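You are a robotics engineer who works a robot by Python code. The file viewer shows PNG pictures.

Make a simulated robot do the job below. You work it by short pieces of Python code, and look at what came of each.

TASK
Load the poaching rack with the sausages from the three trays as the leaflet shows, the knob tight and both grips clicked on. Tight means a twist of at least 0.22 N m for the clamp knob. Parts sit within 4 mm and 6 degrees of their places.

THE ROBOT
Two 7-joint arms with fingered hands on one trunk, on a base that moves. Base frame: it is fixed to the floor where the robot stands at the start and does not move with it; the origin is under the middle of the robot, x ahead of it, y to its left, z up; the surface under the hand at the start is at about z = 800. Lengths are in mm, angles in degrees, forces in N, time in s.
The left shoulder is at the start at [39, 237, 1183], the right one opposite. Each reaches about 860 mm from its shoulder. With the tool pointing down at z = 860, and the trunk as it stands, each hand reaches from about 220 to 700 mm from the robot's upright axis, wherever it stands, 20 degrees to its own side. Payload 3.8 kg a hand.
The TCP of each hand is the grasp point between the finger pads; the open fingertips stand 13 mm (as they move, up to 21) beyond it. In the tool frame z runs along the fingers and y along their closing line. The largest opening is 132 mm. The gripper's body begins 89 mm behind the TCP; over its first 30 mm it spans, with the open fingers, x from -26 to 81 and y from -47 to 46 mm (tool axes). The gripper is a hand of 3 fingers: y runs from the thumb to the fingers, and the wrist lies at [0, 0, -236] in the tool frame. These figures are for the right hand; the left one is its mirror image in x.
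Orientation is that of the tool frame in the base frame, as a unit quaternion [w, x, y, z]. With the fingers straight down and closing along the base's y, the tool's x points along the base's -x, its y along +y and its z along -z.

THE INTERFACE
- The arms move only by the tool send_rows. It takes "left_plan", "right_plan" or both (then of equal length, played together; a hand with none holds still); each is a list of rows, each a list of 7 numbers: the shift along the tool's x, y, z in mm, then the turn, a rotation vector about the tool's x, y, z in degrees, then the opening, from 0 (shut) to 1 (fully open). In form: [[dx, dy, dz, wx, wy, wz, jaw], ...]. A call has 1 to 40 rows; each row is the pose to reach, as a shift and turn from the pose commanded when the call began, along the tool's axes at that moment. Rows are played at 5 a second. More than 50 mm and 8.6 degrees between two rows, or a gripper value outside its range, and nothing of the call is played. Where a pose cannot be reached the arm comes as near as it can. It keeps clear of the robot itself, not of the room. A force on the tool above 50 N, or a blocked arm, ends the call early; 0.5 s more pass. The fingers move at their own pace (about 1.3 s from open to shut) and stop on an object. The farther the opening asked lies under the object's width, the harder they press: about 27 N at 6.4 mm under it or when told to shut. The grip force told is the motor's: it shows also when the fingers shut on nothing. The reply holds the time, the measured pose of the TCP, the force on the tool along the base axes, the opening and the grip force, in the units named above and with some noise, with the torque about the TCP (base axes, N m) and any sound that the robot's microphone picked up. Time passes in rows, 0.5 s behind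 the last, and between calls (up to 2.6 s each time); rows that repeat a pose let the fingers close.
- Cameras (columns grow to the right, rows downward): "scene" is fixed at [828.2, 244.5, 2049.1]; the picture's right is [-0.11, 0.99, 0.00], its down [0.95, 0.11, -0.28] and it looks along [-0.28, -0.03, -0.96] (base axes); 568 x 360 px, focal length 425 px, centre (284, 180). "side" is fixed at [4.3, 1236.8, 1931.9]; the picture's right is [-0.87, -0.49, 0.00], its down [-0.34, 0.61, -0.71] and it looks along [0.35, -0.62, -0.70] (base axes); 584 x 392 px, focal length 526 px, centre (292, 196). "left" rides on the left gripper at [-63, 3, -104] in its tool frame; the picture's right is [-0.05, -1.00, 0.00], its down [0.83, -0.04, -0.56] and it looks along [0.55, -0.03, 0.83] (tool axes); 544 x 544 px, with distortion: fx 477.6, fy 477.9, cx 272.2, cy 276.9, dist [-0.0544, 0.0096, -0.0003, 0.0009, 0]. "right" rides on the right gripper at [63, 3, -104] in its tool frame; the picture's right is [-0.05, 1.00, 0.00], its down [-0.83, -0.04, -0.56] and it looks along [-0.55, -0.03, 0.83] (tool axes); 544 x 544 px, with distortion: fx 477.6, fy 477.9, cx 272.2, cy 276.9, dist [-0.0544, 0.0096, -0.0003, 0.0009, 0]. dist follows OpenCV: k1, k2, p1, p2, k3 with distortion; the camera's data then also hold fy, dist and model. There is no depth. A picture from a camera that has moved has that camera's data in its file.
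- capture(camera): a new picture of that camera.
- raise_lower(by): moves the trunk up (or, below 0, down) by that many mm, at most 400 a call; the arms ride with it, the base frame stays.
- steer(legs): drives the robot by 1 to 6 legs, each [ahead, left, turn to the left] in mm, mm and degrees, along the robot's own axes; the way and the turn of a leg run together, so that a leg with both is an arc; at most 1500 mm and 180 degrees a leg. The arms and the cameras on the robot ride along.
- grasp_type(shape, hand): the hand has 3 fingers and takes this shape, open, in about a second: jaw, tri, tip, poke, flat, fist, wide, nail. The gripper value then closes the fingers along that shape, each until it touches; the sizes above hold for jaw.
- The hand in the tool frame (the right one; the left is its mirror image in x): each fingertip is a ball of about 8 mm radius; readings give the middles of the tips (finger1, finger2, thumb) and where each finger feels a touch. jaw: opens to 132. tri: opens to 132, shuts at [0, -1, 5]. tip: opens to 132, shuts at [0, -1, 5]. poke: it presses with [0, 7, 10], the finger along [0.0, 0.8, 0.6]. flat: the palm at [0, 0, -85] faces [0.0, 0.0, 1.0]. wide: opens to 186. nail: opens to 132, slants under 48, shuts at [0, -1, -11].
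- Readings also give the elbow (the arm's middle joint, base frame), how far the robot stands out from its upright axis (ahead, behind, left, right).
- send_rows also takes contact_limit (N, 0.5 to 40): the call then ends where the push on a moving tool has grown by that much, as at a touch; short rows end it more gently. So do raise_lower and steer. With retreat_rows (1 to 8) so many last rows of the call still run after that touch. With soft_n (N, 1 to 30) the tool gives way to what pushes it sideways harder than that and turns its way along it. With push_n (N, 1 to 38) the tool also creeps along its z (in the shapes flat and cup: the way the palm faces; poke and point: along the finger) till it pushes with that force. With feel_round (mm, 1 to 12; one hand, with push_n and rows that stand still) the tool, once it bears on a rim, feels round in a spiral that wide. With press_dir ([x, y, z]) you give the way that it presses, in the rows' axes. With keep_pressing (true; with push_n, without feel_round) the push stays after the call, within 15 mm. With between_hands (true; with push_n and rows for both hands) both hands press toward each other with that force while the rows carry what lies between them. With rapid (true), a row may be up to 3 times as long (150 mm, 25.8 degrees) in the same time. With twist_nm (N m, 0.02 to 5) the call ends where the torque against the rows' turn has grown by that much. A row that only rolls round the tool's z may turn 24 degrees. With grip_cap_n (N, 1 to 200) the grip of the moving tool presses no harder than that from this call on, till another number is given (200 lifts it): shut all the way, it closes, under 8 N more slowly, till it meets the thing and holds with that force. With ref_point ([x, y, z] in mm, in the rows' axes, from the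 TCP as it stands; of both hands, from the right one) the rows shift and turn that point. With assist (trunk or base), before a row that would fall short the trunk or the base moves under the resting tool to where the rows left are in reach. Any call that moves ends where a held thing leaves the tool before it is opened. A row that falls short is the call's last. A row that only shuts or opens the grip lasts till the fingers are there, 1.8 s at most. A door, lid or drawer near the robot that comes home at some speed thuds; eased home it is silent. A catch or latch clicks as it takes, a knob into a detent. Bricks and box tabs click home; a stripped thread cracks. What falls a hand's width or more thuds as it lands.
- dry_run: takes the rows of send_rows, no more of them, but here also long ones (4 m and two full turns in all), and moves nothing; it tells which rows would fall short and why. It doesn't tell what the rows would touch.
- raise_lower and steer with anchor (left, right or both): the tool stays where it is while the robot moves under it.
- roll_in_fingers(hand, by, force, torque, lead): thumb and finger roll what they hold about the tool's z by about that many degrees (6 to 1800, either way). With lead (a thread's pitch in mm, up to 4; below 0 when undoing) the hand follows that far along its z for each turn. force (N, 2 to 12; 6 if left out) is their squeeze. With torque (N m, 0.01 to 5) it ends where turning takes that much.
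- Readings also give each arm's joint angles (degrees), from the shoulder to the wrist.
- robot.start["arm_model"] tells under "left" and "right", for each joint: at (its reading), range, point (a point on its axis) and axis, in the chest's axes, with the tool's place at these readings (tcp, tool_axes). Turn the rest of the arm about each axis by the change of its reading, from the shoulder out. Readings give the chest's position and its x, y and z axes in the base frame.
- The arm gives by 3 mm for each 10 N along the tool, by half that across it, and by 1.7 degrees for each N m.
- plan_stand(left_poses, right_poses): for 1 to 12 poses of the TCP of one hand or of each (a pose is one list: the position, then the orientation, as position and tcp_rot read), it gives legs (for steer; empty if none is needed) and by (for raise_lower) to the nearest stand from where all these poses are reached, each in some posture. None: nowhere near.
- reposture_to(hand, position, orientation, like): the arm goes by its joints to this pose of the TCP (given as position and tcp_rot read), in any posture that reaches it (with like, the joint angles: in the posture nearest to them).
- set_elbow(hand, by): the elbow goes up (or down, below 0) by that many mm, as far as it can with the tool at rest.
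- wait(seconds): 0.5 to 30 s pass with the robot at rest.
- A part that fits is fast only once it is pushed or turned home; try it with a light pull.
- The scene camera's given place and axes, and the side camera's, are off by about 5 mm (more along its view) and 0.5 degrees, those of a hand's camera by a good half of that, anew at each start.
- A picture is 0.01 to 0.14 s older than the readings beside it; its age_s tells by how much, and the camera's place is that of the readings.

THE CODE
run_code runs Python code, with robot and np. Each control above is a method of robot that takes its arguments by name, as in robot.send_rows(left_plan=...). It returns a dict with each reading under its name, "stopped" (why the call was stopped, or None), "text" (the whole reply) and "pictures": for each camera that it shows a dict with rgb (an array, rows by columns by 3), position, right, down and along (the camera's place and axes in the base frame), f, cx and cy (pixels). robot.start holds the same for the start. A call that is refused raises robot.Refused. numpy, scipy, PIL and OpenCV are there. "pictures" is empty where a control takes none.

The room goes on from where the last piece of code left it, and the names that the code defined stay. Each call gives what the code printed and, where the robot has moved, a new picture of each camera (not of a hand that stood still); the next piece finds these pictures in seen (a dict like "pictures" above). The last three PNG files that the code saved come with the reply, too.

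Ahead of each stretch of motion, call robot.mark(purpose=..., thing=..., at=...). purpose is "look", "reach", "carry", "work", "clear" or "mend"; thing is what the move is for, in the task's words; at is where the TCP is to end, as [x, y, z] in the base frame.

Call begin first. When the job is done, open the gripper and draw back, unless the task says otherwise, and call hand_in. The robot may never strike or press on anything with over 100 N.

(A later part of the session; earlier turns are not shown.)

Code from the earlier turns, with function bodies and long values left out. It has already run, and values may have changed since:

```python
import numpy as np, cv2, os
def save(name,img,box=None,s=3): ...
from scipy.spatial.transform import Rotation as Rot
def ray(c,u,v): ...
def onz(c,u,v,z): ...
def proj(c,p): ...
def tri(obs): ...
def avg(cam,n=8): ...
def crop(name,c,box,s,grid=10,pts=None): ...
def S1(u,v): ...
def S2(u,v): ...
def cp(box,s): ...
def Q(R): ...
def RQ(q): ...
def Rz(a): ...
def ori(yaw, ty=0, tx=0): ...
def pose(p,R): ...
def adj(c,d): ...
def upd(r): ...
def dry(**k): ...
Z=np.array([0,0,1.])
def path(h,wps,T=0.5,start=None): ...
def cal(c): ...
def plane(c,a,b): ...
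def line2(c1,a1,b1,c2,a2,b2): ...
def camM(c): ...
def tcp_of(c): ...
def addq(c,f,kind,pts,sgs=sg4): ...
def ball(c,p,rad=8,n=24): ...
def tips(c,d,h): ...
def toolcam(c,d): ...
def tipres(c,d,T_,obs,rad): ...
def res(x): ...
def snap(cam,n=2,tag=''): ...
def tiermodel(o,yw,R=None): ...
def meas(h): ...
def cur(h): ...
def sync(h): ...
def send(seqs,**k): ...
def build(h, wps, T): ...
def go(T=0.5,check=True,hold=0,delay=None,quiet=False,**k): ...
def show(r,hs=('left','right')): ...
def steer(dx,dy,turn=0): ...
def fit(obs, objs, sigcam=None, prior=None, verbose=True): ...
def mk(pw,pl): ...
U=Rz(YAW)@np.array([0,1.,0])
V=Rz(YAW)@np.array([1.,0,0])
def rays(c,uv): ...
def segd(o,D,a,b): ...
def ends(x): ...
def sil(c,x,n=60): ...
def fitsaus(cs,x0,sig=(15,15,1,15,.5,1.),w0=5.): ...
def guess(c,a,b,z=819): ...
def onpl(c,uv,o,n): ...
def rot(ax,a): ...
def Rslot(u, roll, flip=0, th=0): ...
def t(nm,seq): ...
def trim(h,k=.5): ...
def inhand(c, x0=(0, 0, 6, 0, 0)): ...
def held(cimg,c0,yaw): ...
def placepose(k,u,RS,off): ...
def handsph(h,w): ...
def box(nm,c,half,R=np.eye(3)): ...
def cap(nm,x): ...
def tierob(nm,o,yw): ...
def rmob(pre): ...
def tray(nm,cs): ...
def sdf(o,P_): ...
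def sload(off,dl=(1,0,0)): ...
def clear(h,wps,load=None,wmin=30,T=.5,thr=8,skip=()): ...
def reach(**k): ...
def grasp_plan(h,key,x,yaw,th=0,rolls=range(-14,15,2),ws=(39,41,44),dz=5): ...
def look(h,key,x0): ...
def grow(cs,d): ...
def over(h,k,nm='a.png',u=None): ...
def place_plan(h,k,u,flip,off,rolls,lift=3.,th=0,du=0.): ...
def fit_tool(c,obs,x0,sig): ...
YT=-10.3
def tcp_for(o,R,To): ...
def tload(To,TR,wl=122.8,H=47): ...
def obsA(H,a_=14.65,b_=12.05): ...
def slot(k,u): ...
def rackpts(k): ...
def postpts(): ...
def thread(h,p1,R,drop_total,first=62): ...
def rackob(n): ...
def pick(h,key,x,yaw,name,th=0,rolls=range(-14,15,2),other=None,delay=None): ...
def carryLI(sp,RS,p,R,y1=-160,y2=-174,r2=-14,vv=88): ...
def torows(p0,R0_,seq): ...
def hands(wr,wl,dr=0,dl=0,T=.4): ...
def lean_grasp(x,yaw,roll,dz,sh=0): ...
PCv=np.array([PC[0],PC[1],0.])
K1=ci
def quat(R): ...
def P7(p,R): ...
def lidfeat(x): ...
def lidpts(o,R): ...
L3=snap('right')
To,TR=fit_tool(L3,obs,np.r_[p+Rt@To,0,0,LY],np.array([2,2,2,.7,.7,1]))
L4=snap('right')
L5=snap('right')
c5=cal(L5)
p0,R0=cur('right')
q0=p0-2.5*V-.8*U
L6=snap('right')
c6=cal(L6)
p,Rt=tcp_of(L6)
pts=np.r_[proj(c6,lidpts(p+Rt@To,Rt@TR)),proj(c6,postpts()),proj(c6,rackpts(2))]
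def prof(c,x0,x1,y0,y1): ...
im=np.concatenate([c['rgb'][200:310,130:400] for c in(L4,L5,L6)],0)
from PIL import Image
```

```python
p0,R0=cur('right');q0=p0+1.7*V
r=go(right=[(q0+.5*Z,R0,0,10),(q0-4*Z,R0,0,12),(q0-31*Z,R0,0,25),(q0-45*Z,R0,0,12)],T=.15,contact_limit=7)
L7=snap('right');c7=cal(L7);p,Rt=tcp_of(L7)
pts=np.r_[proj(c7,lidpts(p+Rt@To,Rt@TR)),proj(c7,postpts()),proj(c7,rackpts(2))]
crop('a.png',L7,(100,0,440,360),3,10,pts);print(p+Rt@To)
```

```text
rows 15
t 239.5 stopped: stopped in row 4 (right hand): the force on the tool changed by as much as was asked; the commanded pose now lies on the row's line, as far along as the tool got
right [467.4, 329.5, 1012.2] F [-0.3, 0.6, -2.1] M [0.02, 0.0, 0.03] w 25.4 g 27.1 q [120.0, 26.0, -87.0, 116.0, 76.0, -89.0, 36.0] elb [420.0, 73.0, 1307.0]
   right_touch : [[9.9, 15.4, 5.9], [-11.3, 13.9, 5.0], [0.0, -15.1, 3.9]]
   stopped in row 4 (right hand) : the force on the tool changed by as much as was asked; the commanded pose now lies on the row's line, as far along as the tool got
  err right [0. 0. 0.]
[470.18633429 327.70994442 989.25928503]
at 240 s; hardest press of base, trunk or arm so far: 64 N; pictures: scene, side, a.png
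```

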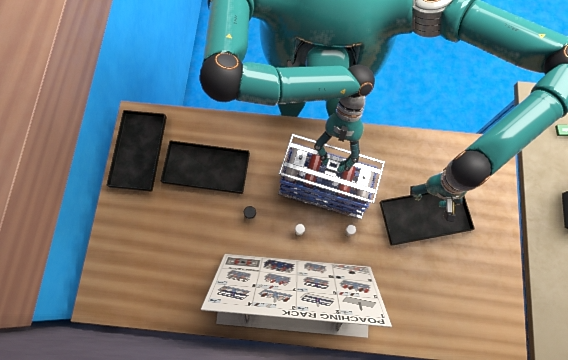

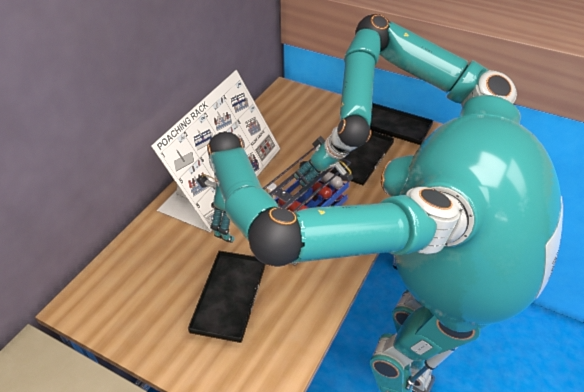

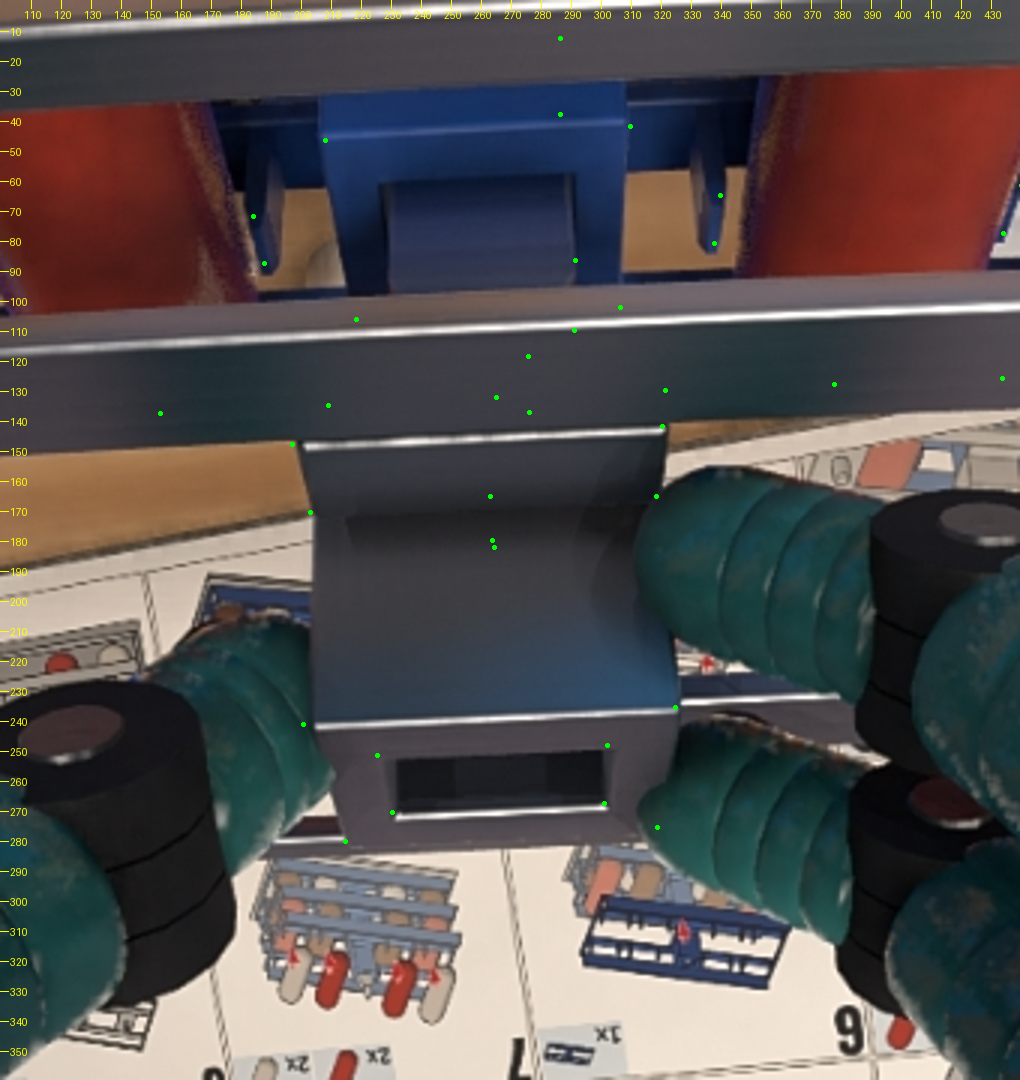

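```python
def avg(h,n=12):
    cs=[snap(h) for i in range(n)];ps=np.array([tcp_of(c)[0] for c in cs]);R_=Rot.from_matrix([tcp_of(c)[1] for c in cs]).mean().as_matrix();return ps.mean(0),R_,cs[-1],ps.std(0)
pa,Ra,ca,sd=avg('right');oa=pa+Ra@To;print((oa-PCv)@V,(oa-PCv)@U,oa[2],sd)
p0,R0=cur('right');q0=p0-1.7*V+1.5*Z
r=go(right=[(p0+1.5*Z,R0,0,10),(q0,R0,0,10)],T=.1,hold=1)
pb,Rb,cb,sd=avg('right');ob=pb+Rb@To;print((ob-PCv)@V,(ob-PCv)@U,ob[2],sd)
crop('a.png',cb,(160,0,360,180),5,10)
```

```text
0.9790216314204345 -0.41865345195597103 989.2592850297693 [0. 0. 0.]
rows 4
t 240.4 stopped: None
right [464.8, 329.2, 1013.5] F [0.0, 0.9, -4.1] M [0.01, 0.02, 0.0] w 25.5 g 27.1 q [120.0, 26.0, -87.0, 116.0, 76.0, -89.0, 36.0] elb [420.0, 76.0, 1305.0]
   right_touch : [[10.0, 15.4, 6.5], [-11.3, 14.1, 5.3], [-0.8, -16.0, 3.9]]
  err right [-0.9 -0.6 -0.2]
-1.994060005567322 -2.04648202561506 991.0996324699294 [0. 0. 0.]
at 240 s; hardest press of base, trunk or arm so far: 64 N; pictures: scene, side, a.png
```

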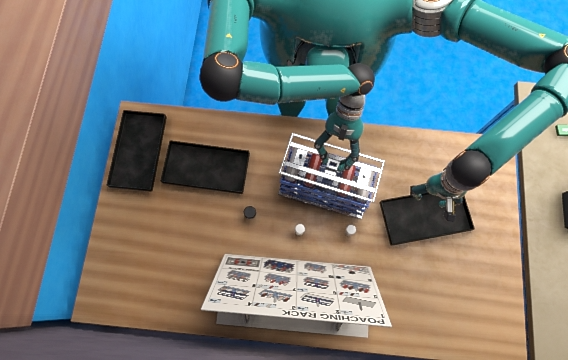

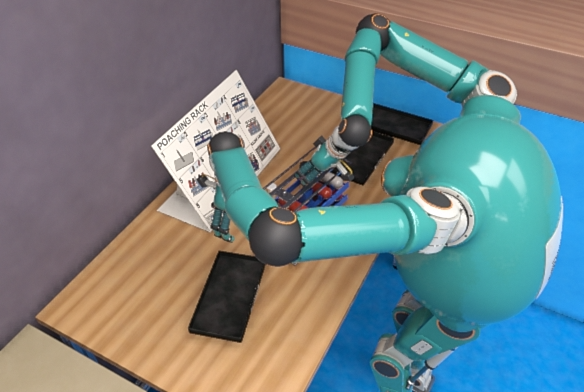

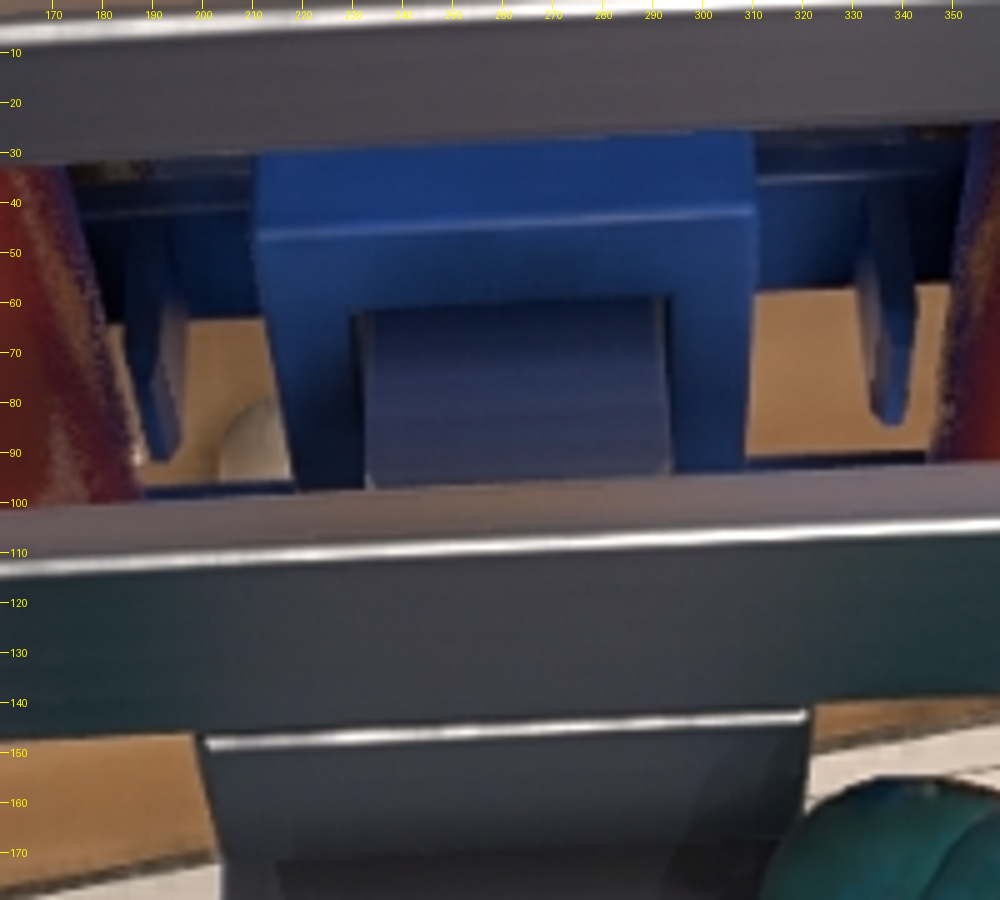

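```python
p0,R0=cur('right');q0=p0
r=go(right=[(q0-6*Z,R0,0,12),(q0-33*Z+.5*U,R0,0,25),(q0-47*Z+.5*U,R0,0,12)],T=.15,contact_limit=7)
L8=snap('right');c8=cal(L8);p,Rt=tcp_of(L8)
crop('a.png',L8,(100,0,440,360),3,10);print(p+Rt@To)
```

```text
rows 15
t 241.8 stopped: stopped in row 4 (right hand): the force on the tool changed by as much as was asked; the commanded pose now lies on the row's line, as far along as the tool got
right [465.1, 331.0, 1011.1] F [-1.5, 0.5, -2.4] M [-0.01, 0.0, 0.01] w 25.4 g 27.2 q [120.0, 26.0, -87.0, 116.0, 76.0, -89.0, 36.0] elb [419.0, 77.0, 1301.0]
   right_touch : [[10.7, 14.2, 5.0], [-11.0, 13.7, 5.2], [0.3, -15.8, 4.5]]
   stopped in row 4 (right hand) : the force on the tool changed by as much as was asked; the commanded pose now lies on the row's line, as far along as the tool got
  err right [0. 0. 0.]
[467.65189914 328.10058864 988.60052789]
at 242 s; hardest press of base, trunk or arm so far: 64 N; pictures: scene, side, a.png
```

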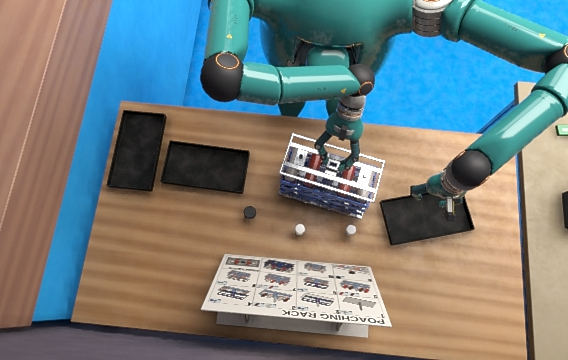

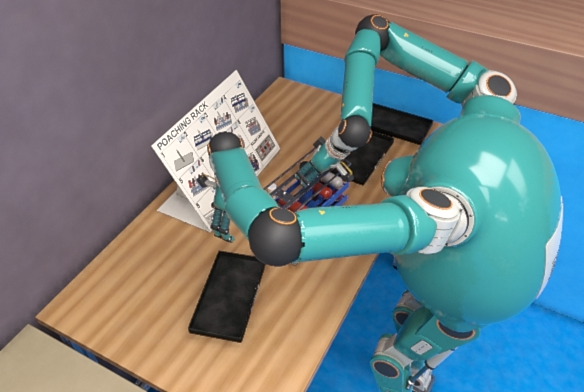

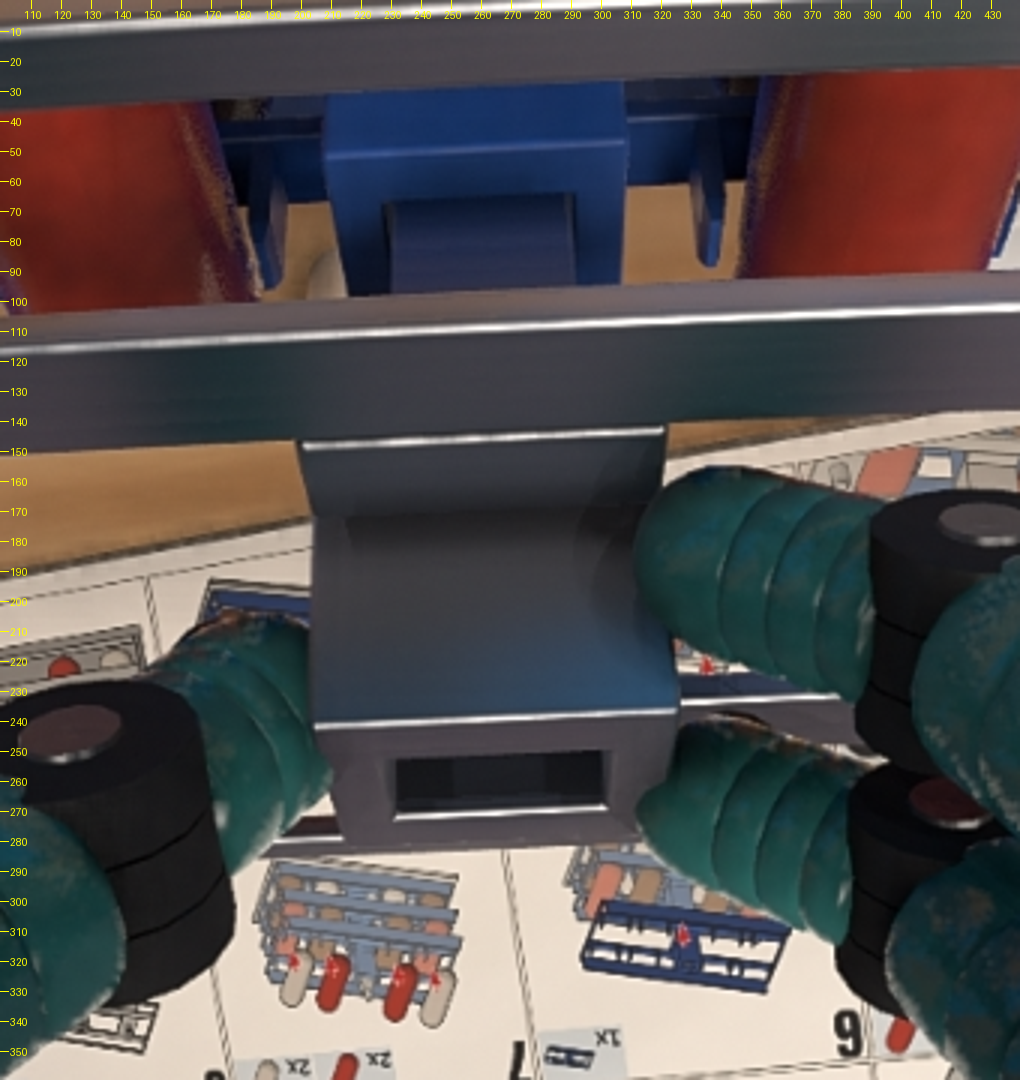

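```python
crop('a.png',L8,(195,25,320,105),9,5);crop('b.png',L8,(190,135,335,290),7,5);crop('c.png',L4,(215,20,305,105),10,5)
```

```text
at 242 s; hardest press of base, trunk or arm so far: 64 N; pictures: a.png, b.png, c.png
```

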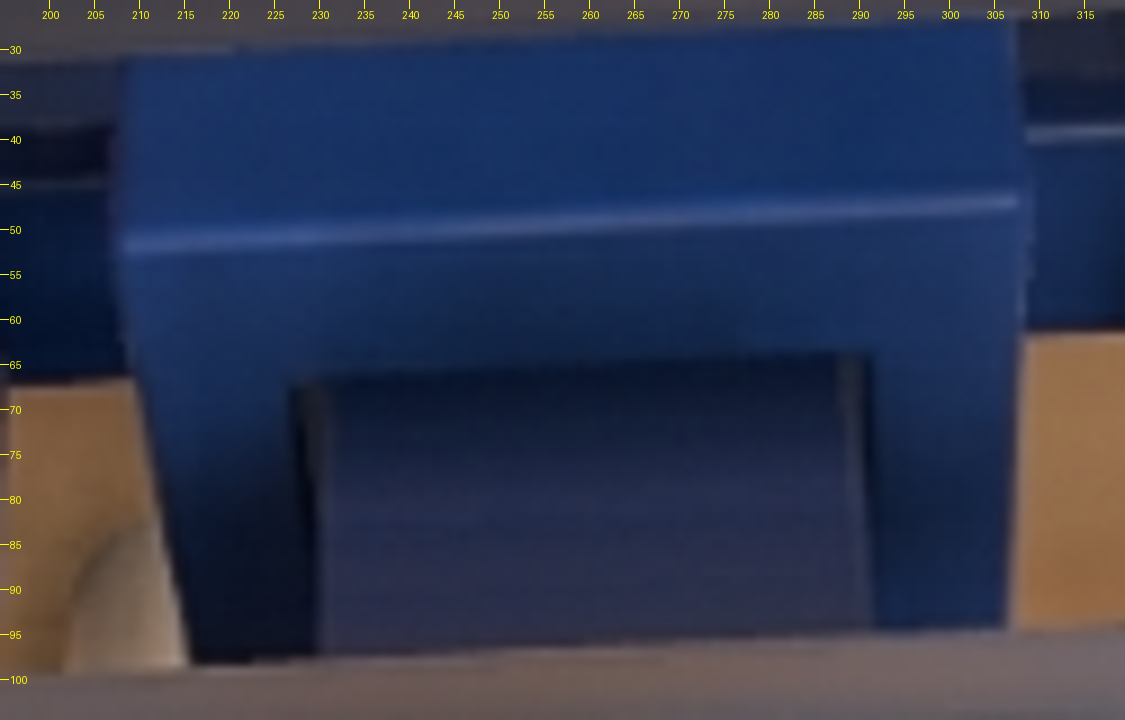

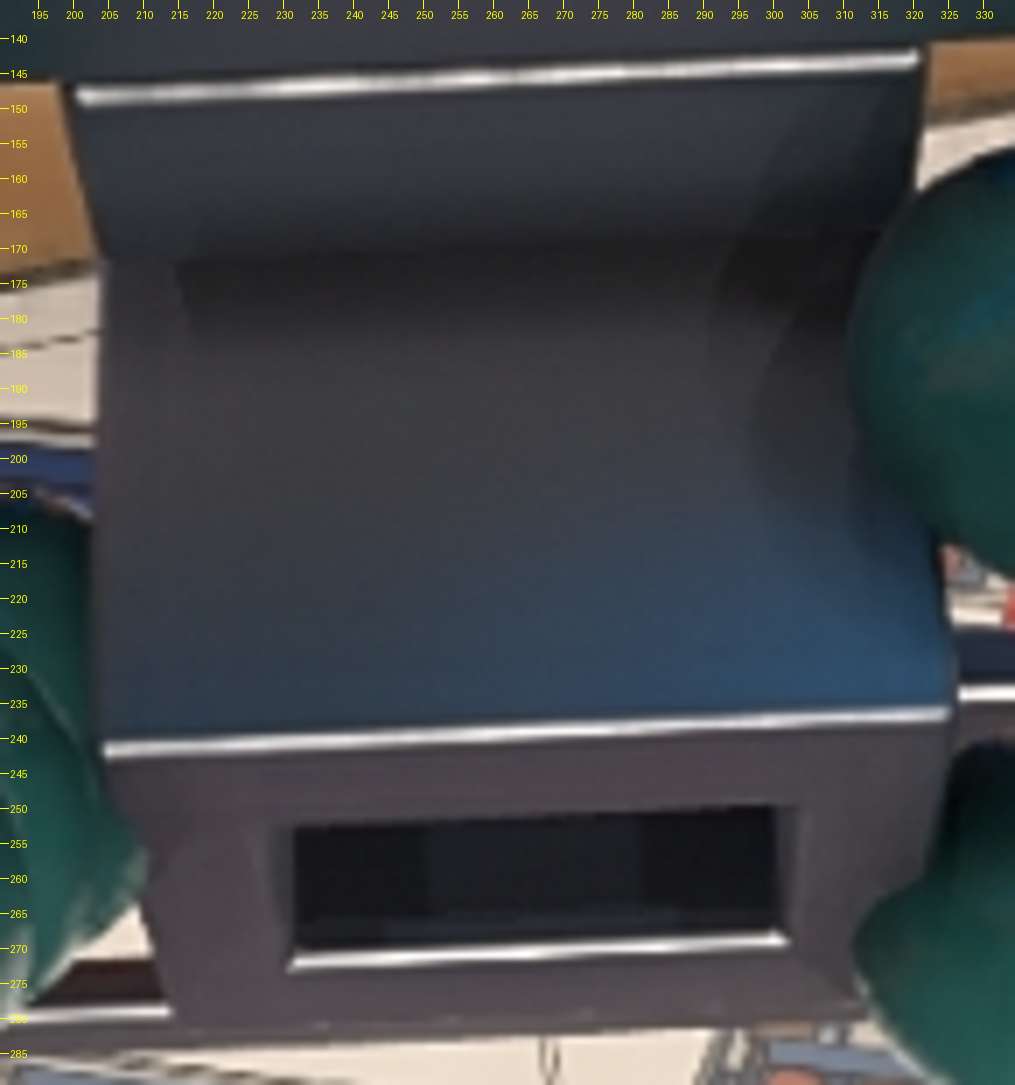

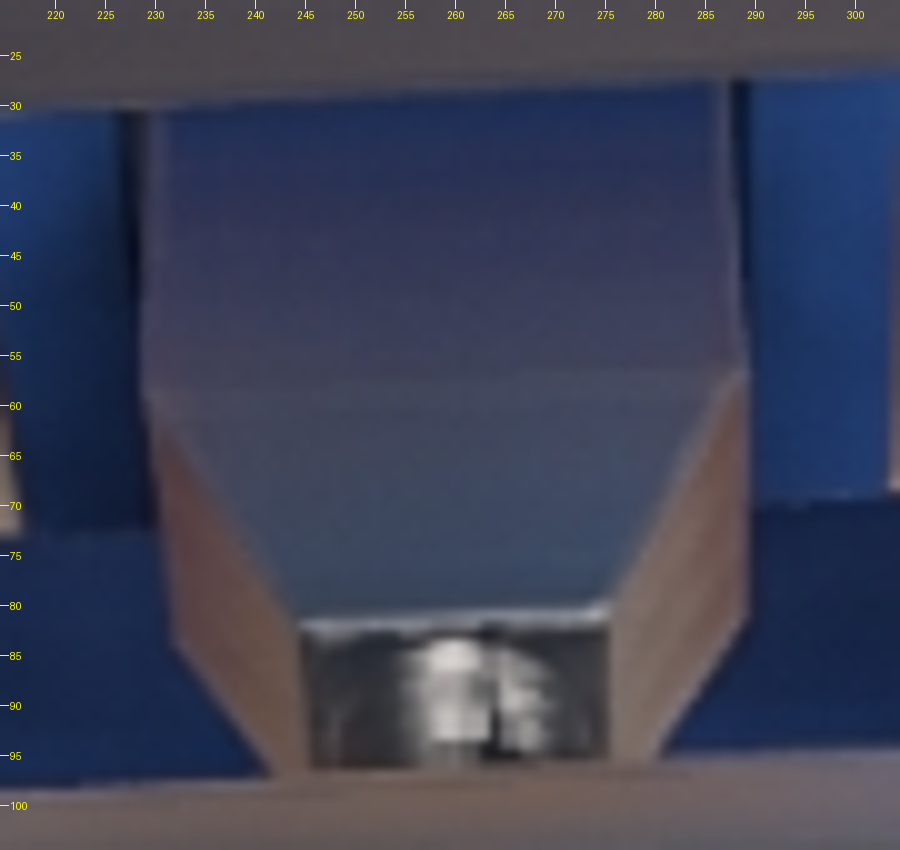

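```python
p0,R0=cur('right');q0=p0-2.3*V
r=go(right=[(p0+1.3*Z,R0,0,8),(q0+1.3*Z,R0,0,8),(q0-5*Z,R0,0,12),(q0-31*Z,R0,0,25),(q0-45*Z,R0,0,12)],T=.1,contact_limit=7)
L9=snap('right');p,Rt=tcp_of(L9)
crop('a.png',L9,(100,0,440,360),3,10);print(p+Rt@To)
```

```text
rows 17
t 244.2 stopped: stopped in row 10 (right hand): the force on the tool changed by as much as was asked; the commanded pose now lies on the row's line, as far along as the tool got
right [464.0, 330.7, 993.6] F [-0.2, -0.4, -3.4] M [0.03, 0.06, -0.01] w 25.6 g 27.1 q [119.0, 24.0, -89.0, 116.0, 74.0, -89.0, 38.0] elb [422.0, 83.0, 1290.0]
   right_touch : [[11.1, 13.8, 6.2], [-10.4, 14.2, 4.1], [0.3, -16.1, 5.3]]
   stopped in row 10 (right hand) : the force on the tool changed by as much as was asked; the commanded pose now lies on the row's line, as far along as the tool got
  err right [0. 0. 0.]
[466.36167764 329.7386978  972.31973086]
at 244 s; hardest press of base, trunk or arm so far: 64 N; pictures: scene, right, side, a.png
```

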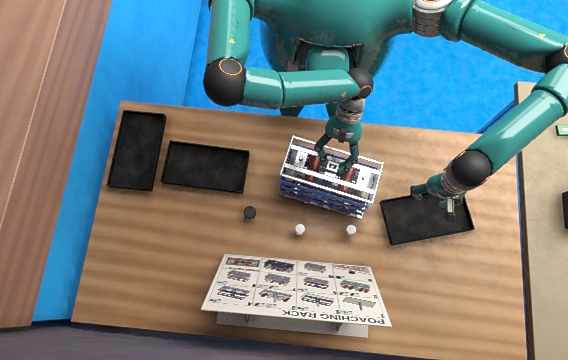

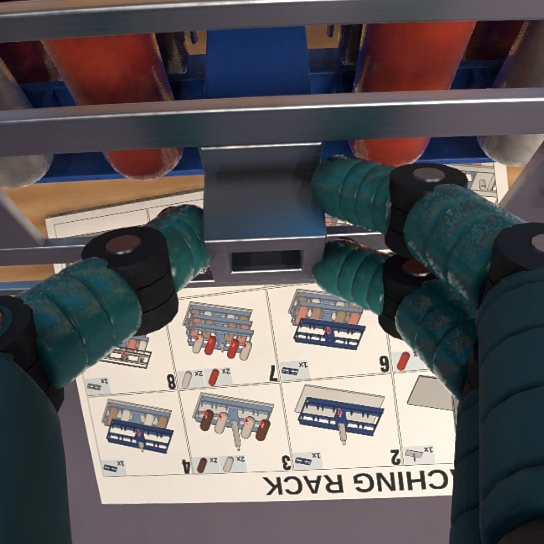

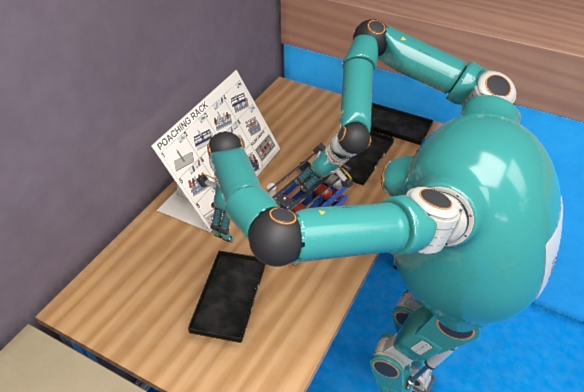

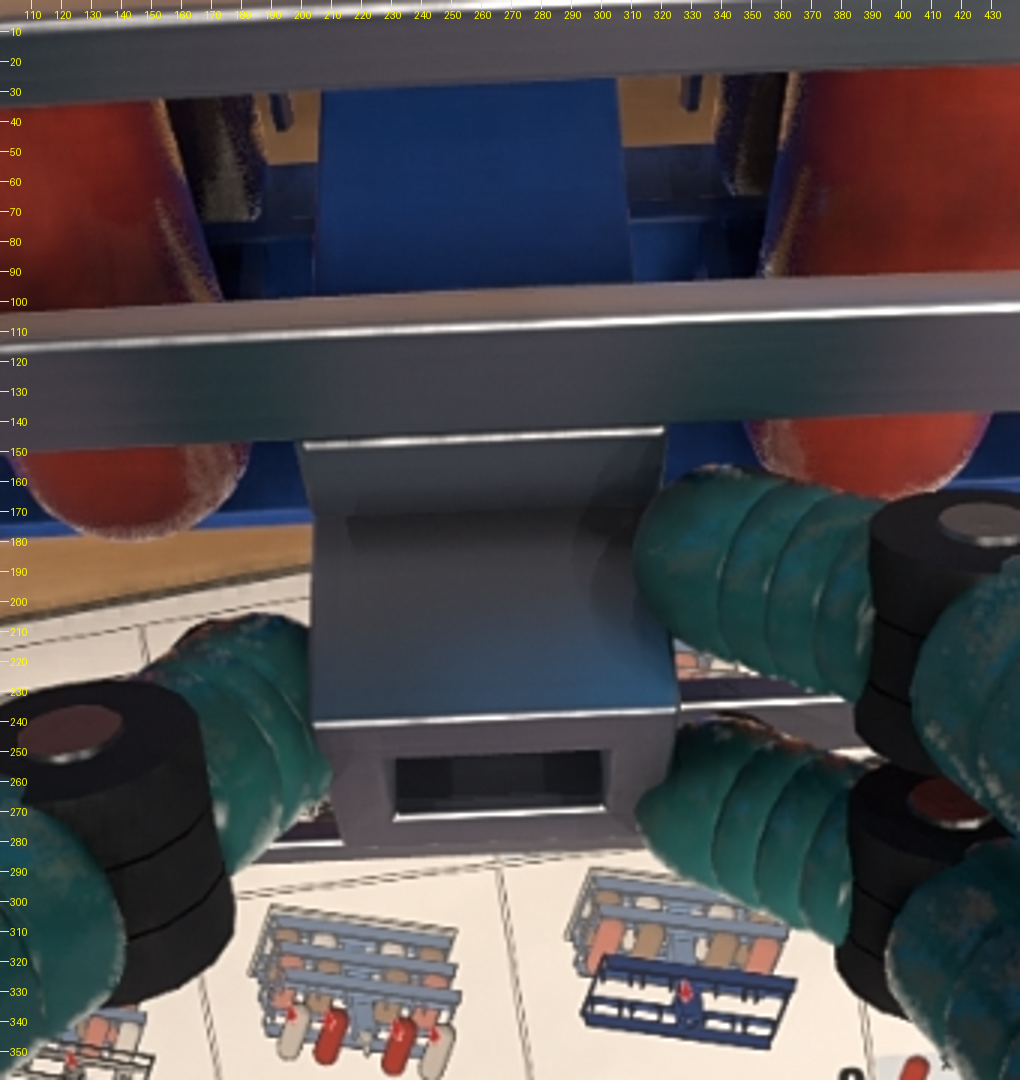

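```python
crop('a.png',L9,(195,20,320,105),9,5)
for nm,c in(('L6',L6),('L7',L7),('L8',L8),('L9',L9)):
    print(nm,'near outer',prof(c,100,130,2,20),'near strip',prof(c,100,130,108,124),prof(c,400,430,94,110),'plate',prof(c,240,280,138,152),'hubtop',prof(c,240,280,232,246),'far strip',prof(c,335,350,226,238),'far outer',prof(c,192,204,270,286))
def edge(c,y,x0,x1,ch):
    A=(c['rgb'][y-2:y+3,x0:x1].astype(float)@np.array(ch,float)).mean(0);d=np.abs(np.diff(A));i=d.argmax();s_=slice(max(i-2,0),i+3);return x0+.5+(np.arange(len(d))[s_]*d[s_]**2).sum()/(d[s_]**2).sum()
for y in(33,38,43,48,60,70,80,85,90):
    l,r_=edge(L9,y+2,198,214,(0,0,1) if y>50 else (1,0,0)),edge(L9,y-2,298,316,(0,0,1) if y>45 else (1,0,0));yn=(y-276.9)/477.9;k=1-.0544*yn**2+.0096*yn**4;d=477.6*29.3/((r_-l)/k);print(y,round(l,1),round(r_,1),round(d*(.917+.399*yn/k),1))
for y in(147,152,157):
    l,r_=edge(L9,y+3,192,208,(1,0,0)),edge(L9,y-3,314,328,(0,0,1));print(y,l,r_)
print(r['text'][:600])
```

```text
L6 near outer 9.56 near strip 116.19 101.96 plate 145.65 hubtop 239.24 far strip 232.59 far outer 279.9
L7 near outer 9.39 near strip 115.94 102.47 plate 145.78 hubtop 239.34 far strip 233.0 far outer 279.84
L8 near outer 9.16 near strip 115.75 102.64 plate 145.72 hubtop 239.31 far strip 233.08 far outer 279.7
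L9 near outer 7.81 near strip 115.01 102.57 plate 145.63 hubtop 238.94 far strip 234.36 far outer 281.2
33 206.4 305.3 99.2
38 205.9 305.7 98.9
43 205.7 306.2 98.9
48 205.6 306.3 99.3
60 205.9 308.0 99.4
70 205.4 309.1 99.3
80 204.1 309.5 98.9
85 203.9 309.6 99.1
90 204.0 310.3 99.2
147 201.12416749598103 320.4512883415909
152 199.32100193883295 321.1844886540255
157 200.51658182939997 320.53371985487655
clock: 244.2
left_position: [527.5, 578.5, 1012.9]
left_tcp_rot: [0.0, 0.0, 1.0, 0.002]
left_contact_force: [0.4, -0.2, -0.2]
left_moment: [-0.04, 0.04, -0.04]
left_width: 43.3
left_gripper_force: 0.1
left_shape: jaw
left_fingertips: [[-12.5, 29.5, 5.8], [11.7, 30.1, 7.0], [0.2, -31.2, 3.9]]
left_joint angles: [108.2, 81.1, -93.4, 105.6, -73.8, 80.8, -46.0]
left_elbow: [300.9, 761.0, 1290.8]
right_position: [464.0, 330.7, 993.6]
right_tcp_rot: [0.281, 0.078, 0.956, -0.02]
right_contact_force: [-0.2, -0.4, -3.4]
right_moment: [0.03, 0.06, -0.01]
right_width: 25.6
right_gripper_force: 27.1
right
at 244 s; hardest press of base, trunk or arm so far: 64 N; pictures: a.png
```

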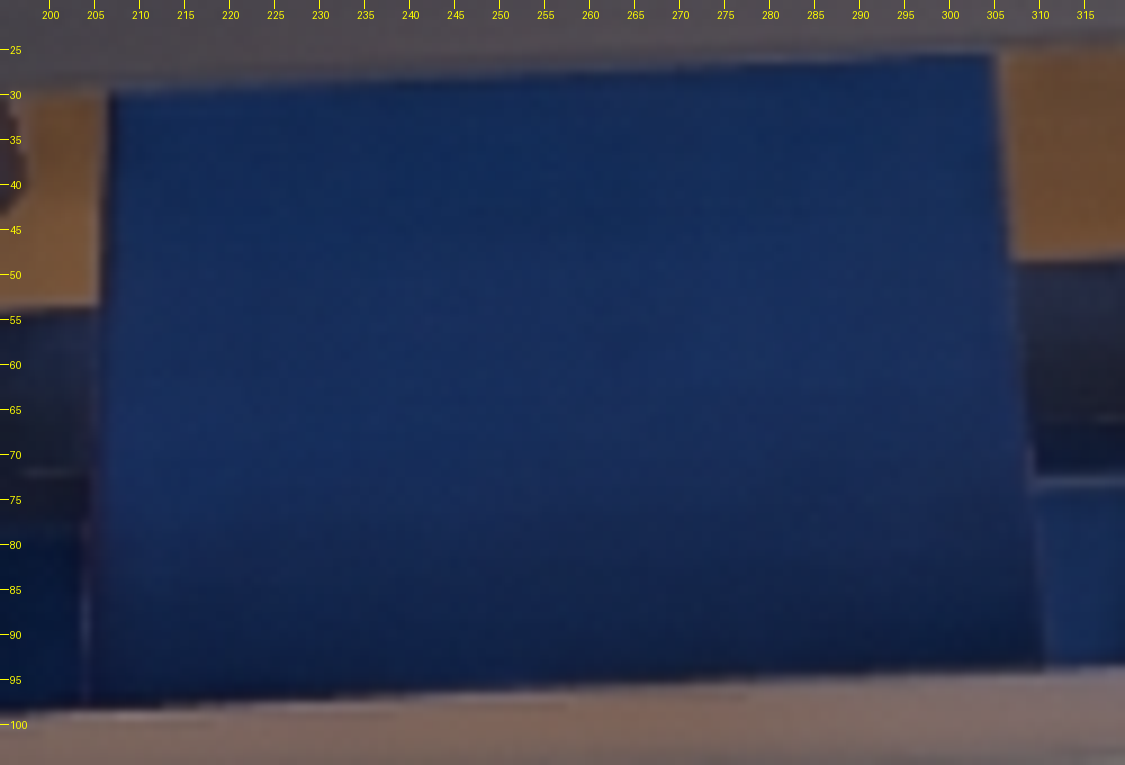

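```python
p0,R0=cur('right');o0=p0+R0@To;R1=rot(U,1.2)@R0;q0=o0-R1@To-1.0*V
r=go(right=[(q0+.6*Z,R1,0,5),(q0-5*Z,R1,0,12),(q0-15*Z,R1,0,22),(q0-28*Z,R1,0,12)],T=.1,contact_limit=7)
L10=snap('right');p,Rt=tcp_of(L10)
crop('a.png',L10,(100,0,440,360),3,10);print(p+Rt@To)
```

```text
rows 12
t 247.1 stopped: stopped in row 12 (right hand): the force on the tool changed by as much as was asked; the commanded pose now lies on the row's line, as far along as the tool got
right [464.6, 328.9, 971.8] F [-0.1, 1.8, -2.3] M [0.05, 0.04, 0.0] w 25.6 g 27.5 q [116.0, 24.0, -90.0, 116.0, 72.0, -87.0, 38.0] elb [427.0, 78.0, 1275.0]
   right_touch : [[10.3, 15.3, 5.5], [-11.7, 14.5, 4.4], [0.0, -15.2, 4.3]]
   stopped in row 12 (right hand) : the force on the tool changed by as much as was asked; the commanded pose now lies on the row's line, as far along as the tool got
  err right [0. 0. 0.]
[465.23855561 328.84824165 951.12967855]
at 247 s; hardest press of base, trunk or arm so far: 64 N; pictures: scene, right, side, a.png
```

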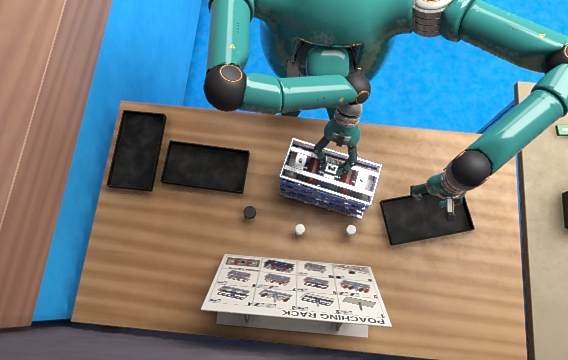

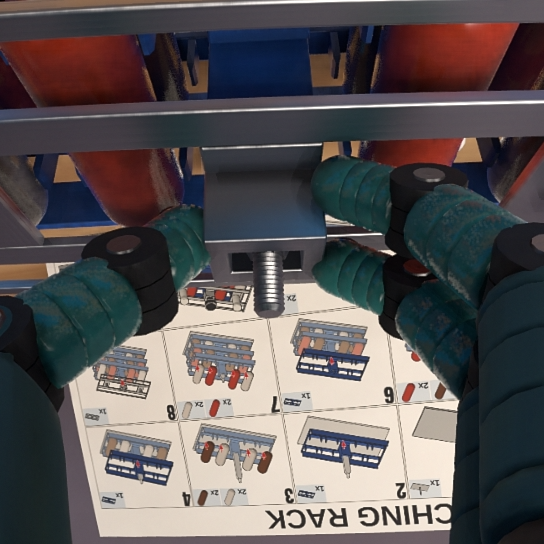

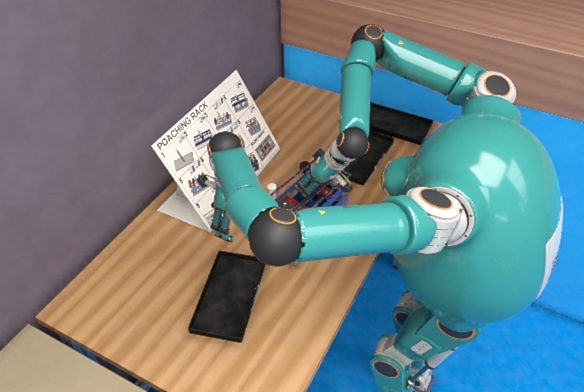

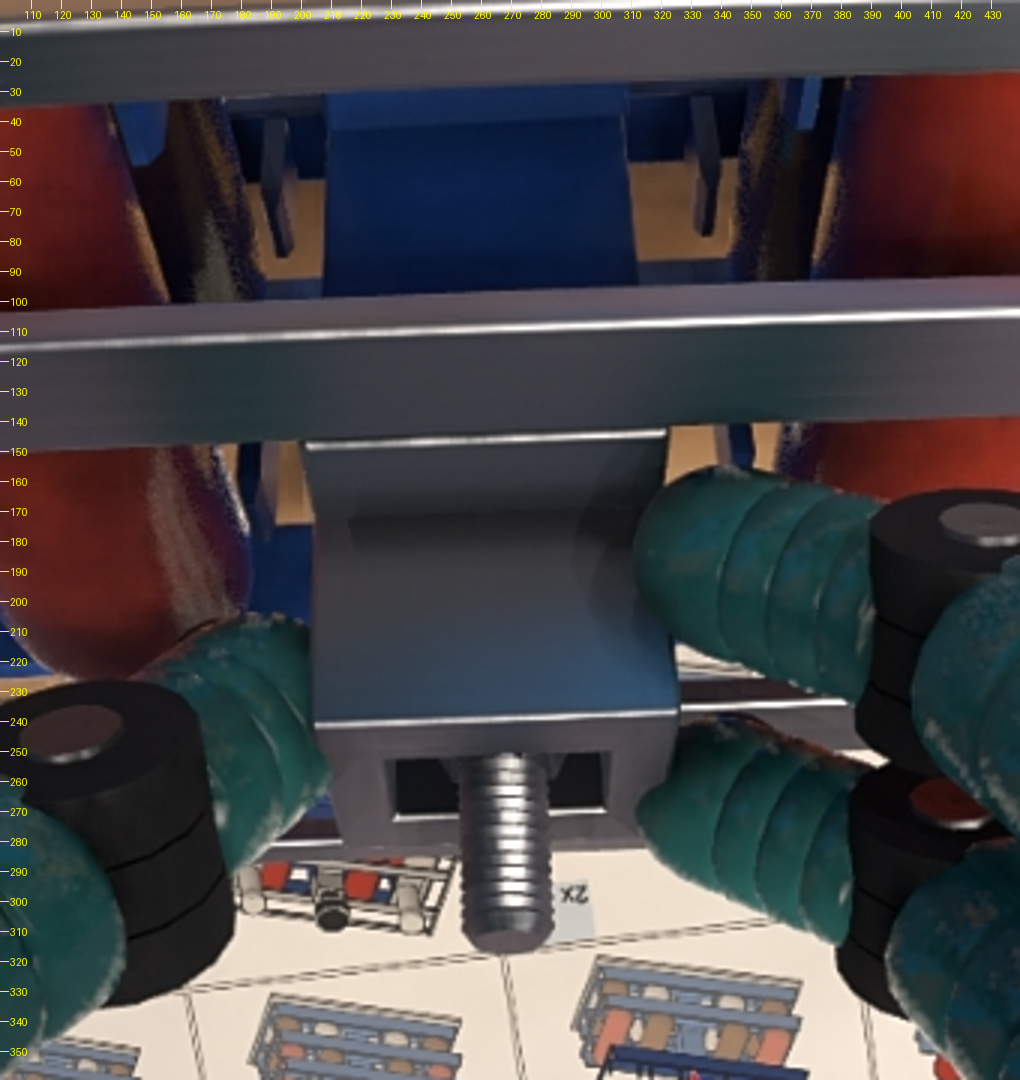

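```python
c10=cal(L10);crop('a.png',L10,(235,235,305,325),10,5)
A=L10['rgb'][250:310,266:272].astype(float).mean((1,2));pk=[i+250 for i in range(1,59) if A[i]>A[i-1] and A[i]>=A[i+1] and A[i]>150];print(pk)
p,Rt=tcp_of(L10);oL=p+Rt@To
for y in pk:
    f=lambda z:proj(c10,np.array([oL[0],oL[1],z])-3.7*V)[0][1]-y
    from scipy.optimize import brentq
    print(round(brentq(f,950,1010),2),end=' ')
ck=cal(K1);crop('b.png',K1,(50,335,160,440),8,10)
```

```text
[254, 258, 262, 267, 271, 276, 281, 285, 290, 294, 299]
977.32 978.43 979.54 980.9 981.99 983.33 984.66 985.72 987.03 988.07 989.35
at 247 s; hardest press of base, trunk or arm so far: 64 N; pictures: a.png, b.png
```

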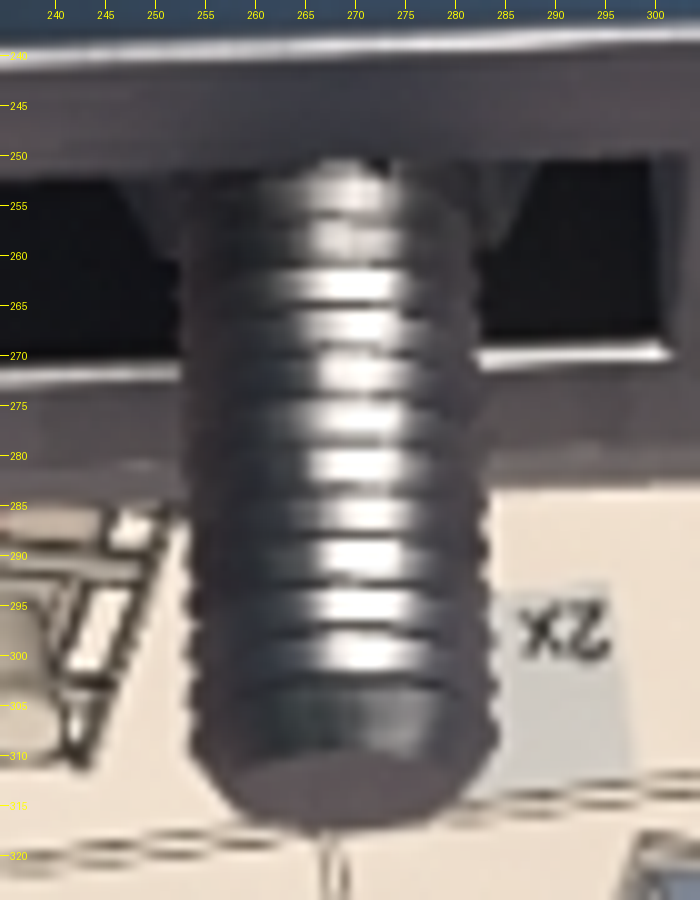

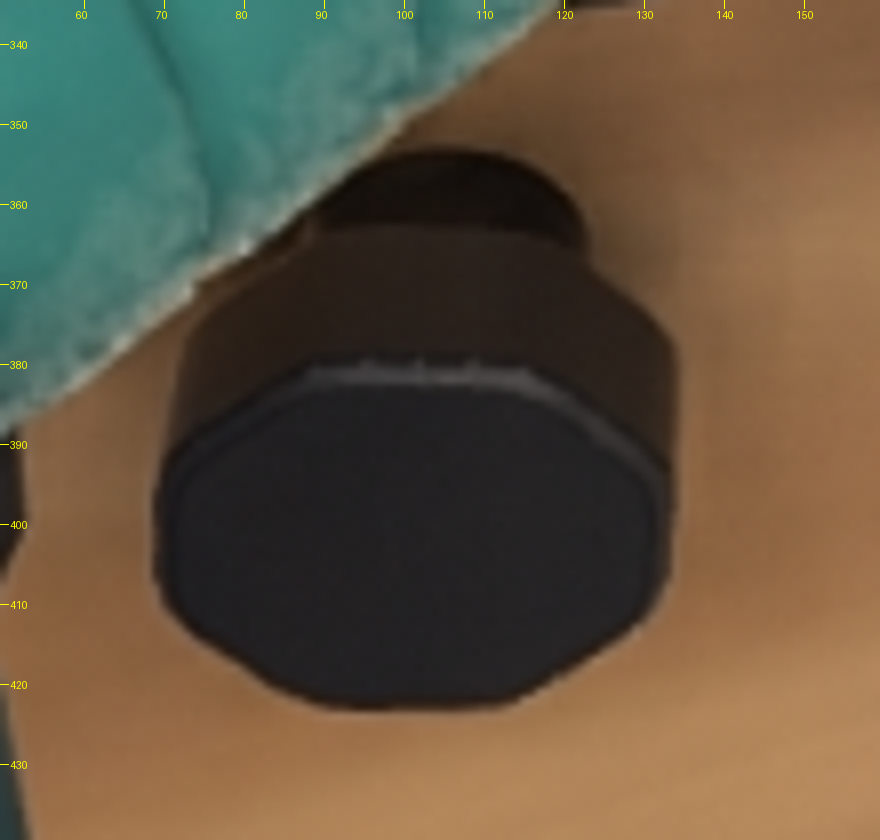

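```python
STUD=np.array([oL[0],oL[1],991.5]);ZL=951.3
box('lidhub',[*oL[:2],ZL+13],[12,14.6,13],Rz(YT));box('lid',[*oL[:2],ZL+2.7],[57,125,2.7],Rz(YT))
for s_ in(-1,1): box('peg%d'%s_,np.r_[oL[:2],ZL+10]+s_*84*U,[5,5,10],Rz(YT))
kn=onz(ck,101,402,828.);print(kn)
KN=np.array([kn[0]-3,kn[1],828.]);G2=np.array([598,407.2,843]);G1=np.array([614,263,843.])
p0,R0=cur('right')
wr=[('grip',42,1),(p0-35*R0[:,2]+4*Z,R0,44,90),(p0-50*R0[:,2]+np.array([25,-50,25]),ori(-10,-24),50),(np.array([560,150,990.]),ori(-10,-5),60),(KN+np.array([0,0,55]),ori(-10),60,160)]
m=clear('right',wr,None,T=.4,thr=30,skip=('table','T2','T1','T0','s0','s1'))
wl=[(np.array([590,470,965.]),ori(-5),45),(G2+50*Z,ori(-10),45,140)]
m=clear('left',wl,None,T=.4,thr=60,skip=('table',))
reach(right=wr,left=wl);hands(wr,wl,dl=5)
```

```text
[583.88525461 113.01241388 828.        ]
clear 15 rows [(-3.7, 'hand', 'lid', 1), (0.1, 'hand', 'lidhub', 1), (5.9, 'hand', 'post', 1), (17.4, 'hand', 's2LI', 1), (22.2, 'hand', 's2RI', 1)]
clear 9 rows [(29.2, 'hand', 'lid', 4), (34.3, 'hand', 'T2 wall1', 8), (35.6, 'hand', 'T1 wall1', 9), (39.3, 'hand', 'grip2', 9), (42.5, 'hand', 's2LO', 6), (47.2, 'hand', 's1LO', 9), (50.2, 'hand', 's2LI', 8), (55.8, 'hand', 's1LI', 9), (56.6, 'hand', 'T2 rail1', 7), (57.8, 'hand', 'T2 pin1_121', 7)]
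every row is in reach
hands apart 137
at 247 s; hardest press of base, trunk or arm so far: 64 N; pictures: scene, side
```

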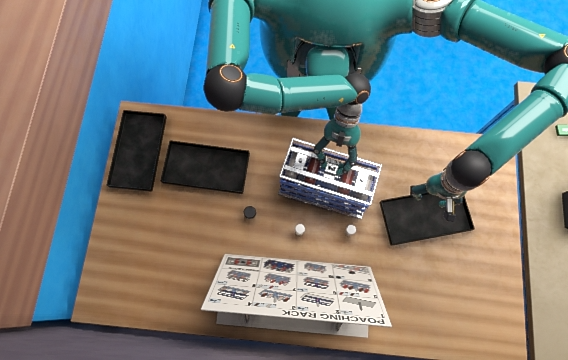

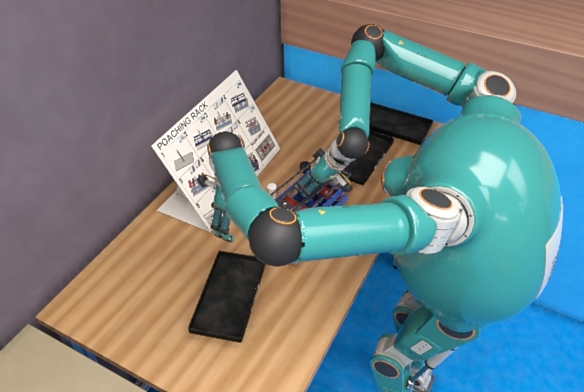

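```python
robot.mark(purpose='reach',thing='clamp knob',at=[KN[0],KN[1],826.])
r=go(right=wr,left=wl,T=.4,delay={'left':5})
KA=snap('right');GA=snap('left')
crop('a.png',KA,(170,60,370,260),5,10);crop('b.png',GA,(180,60,380,260),5,10)
```

```text
rows 15
t 251.3 stopped: None
left [599.7, 405.8, 894.2] F [-0.4, -0.5, -0.5] M [0.0, 0.01, 0.0] w 43.3 g 0.0 q [100.0, 46.0, -95.0, 84.0, -80.0, 71.0, -44.0] elb [418.0, 626.0, 1224.0]
right [579.5, 114.0, 886.5] F [0.1, -0.2, 0.4] M [-0.01, 0.01, 0.0] w 59.3 g 0.0 q [92.0, 53.0, -86.0, 91.0, 93.0, -76.0, -23.0] elb [398.0, -111.0, 1195.0]
  err left [ 1.7 -1.4  1.2]
  err right [-1.4  1.   3.5]
at 251 s; hardest press of base, trunk or arm so far: 64 N; pictures: scene, right, left, side, a.png, b.png
```

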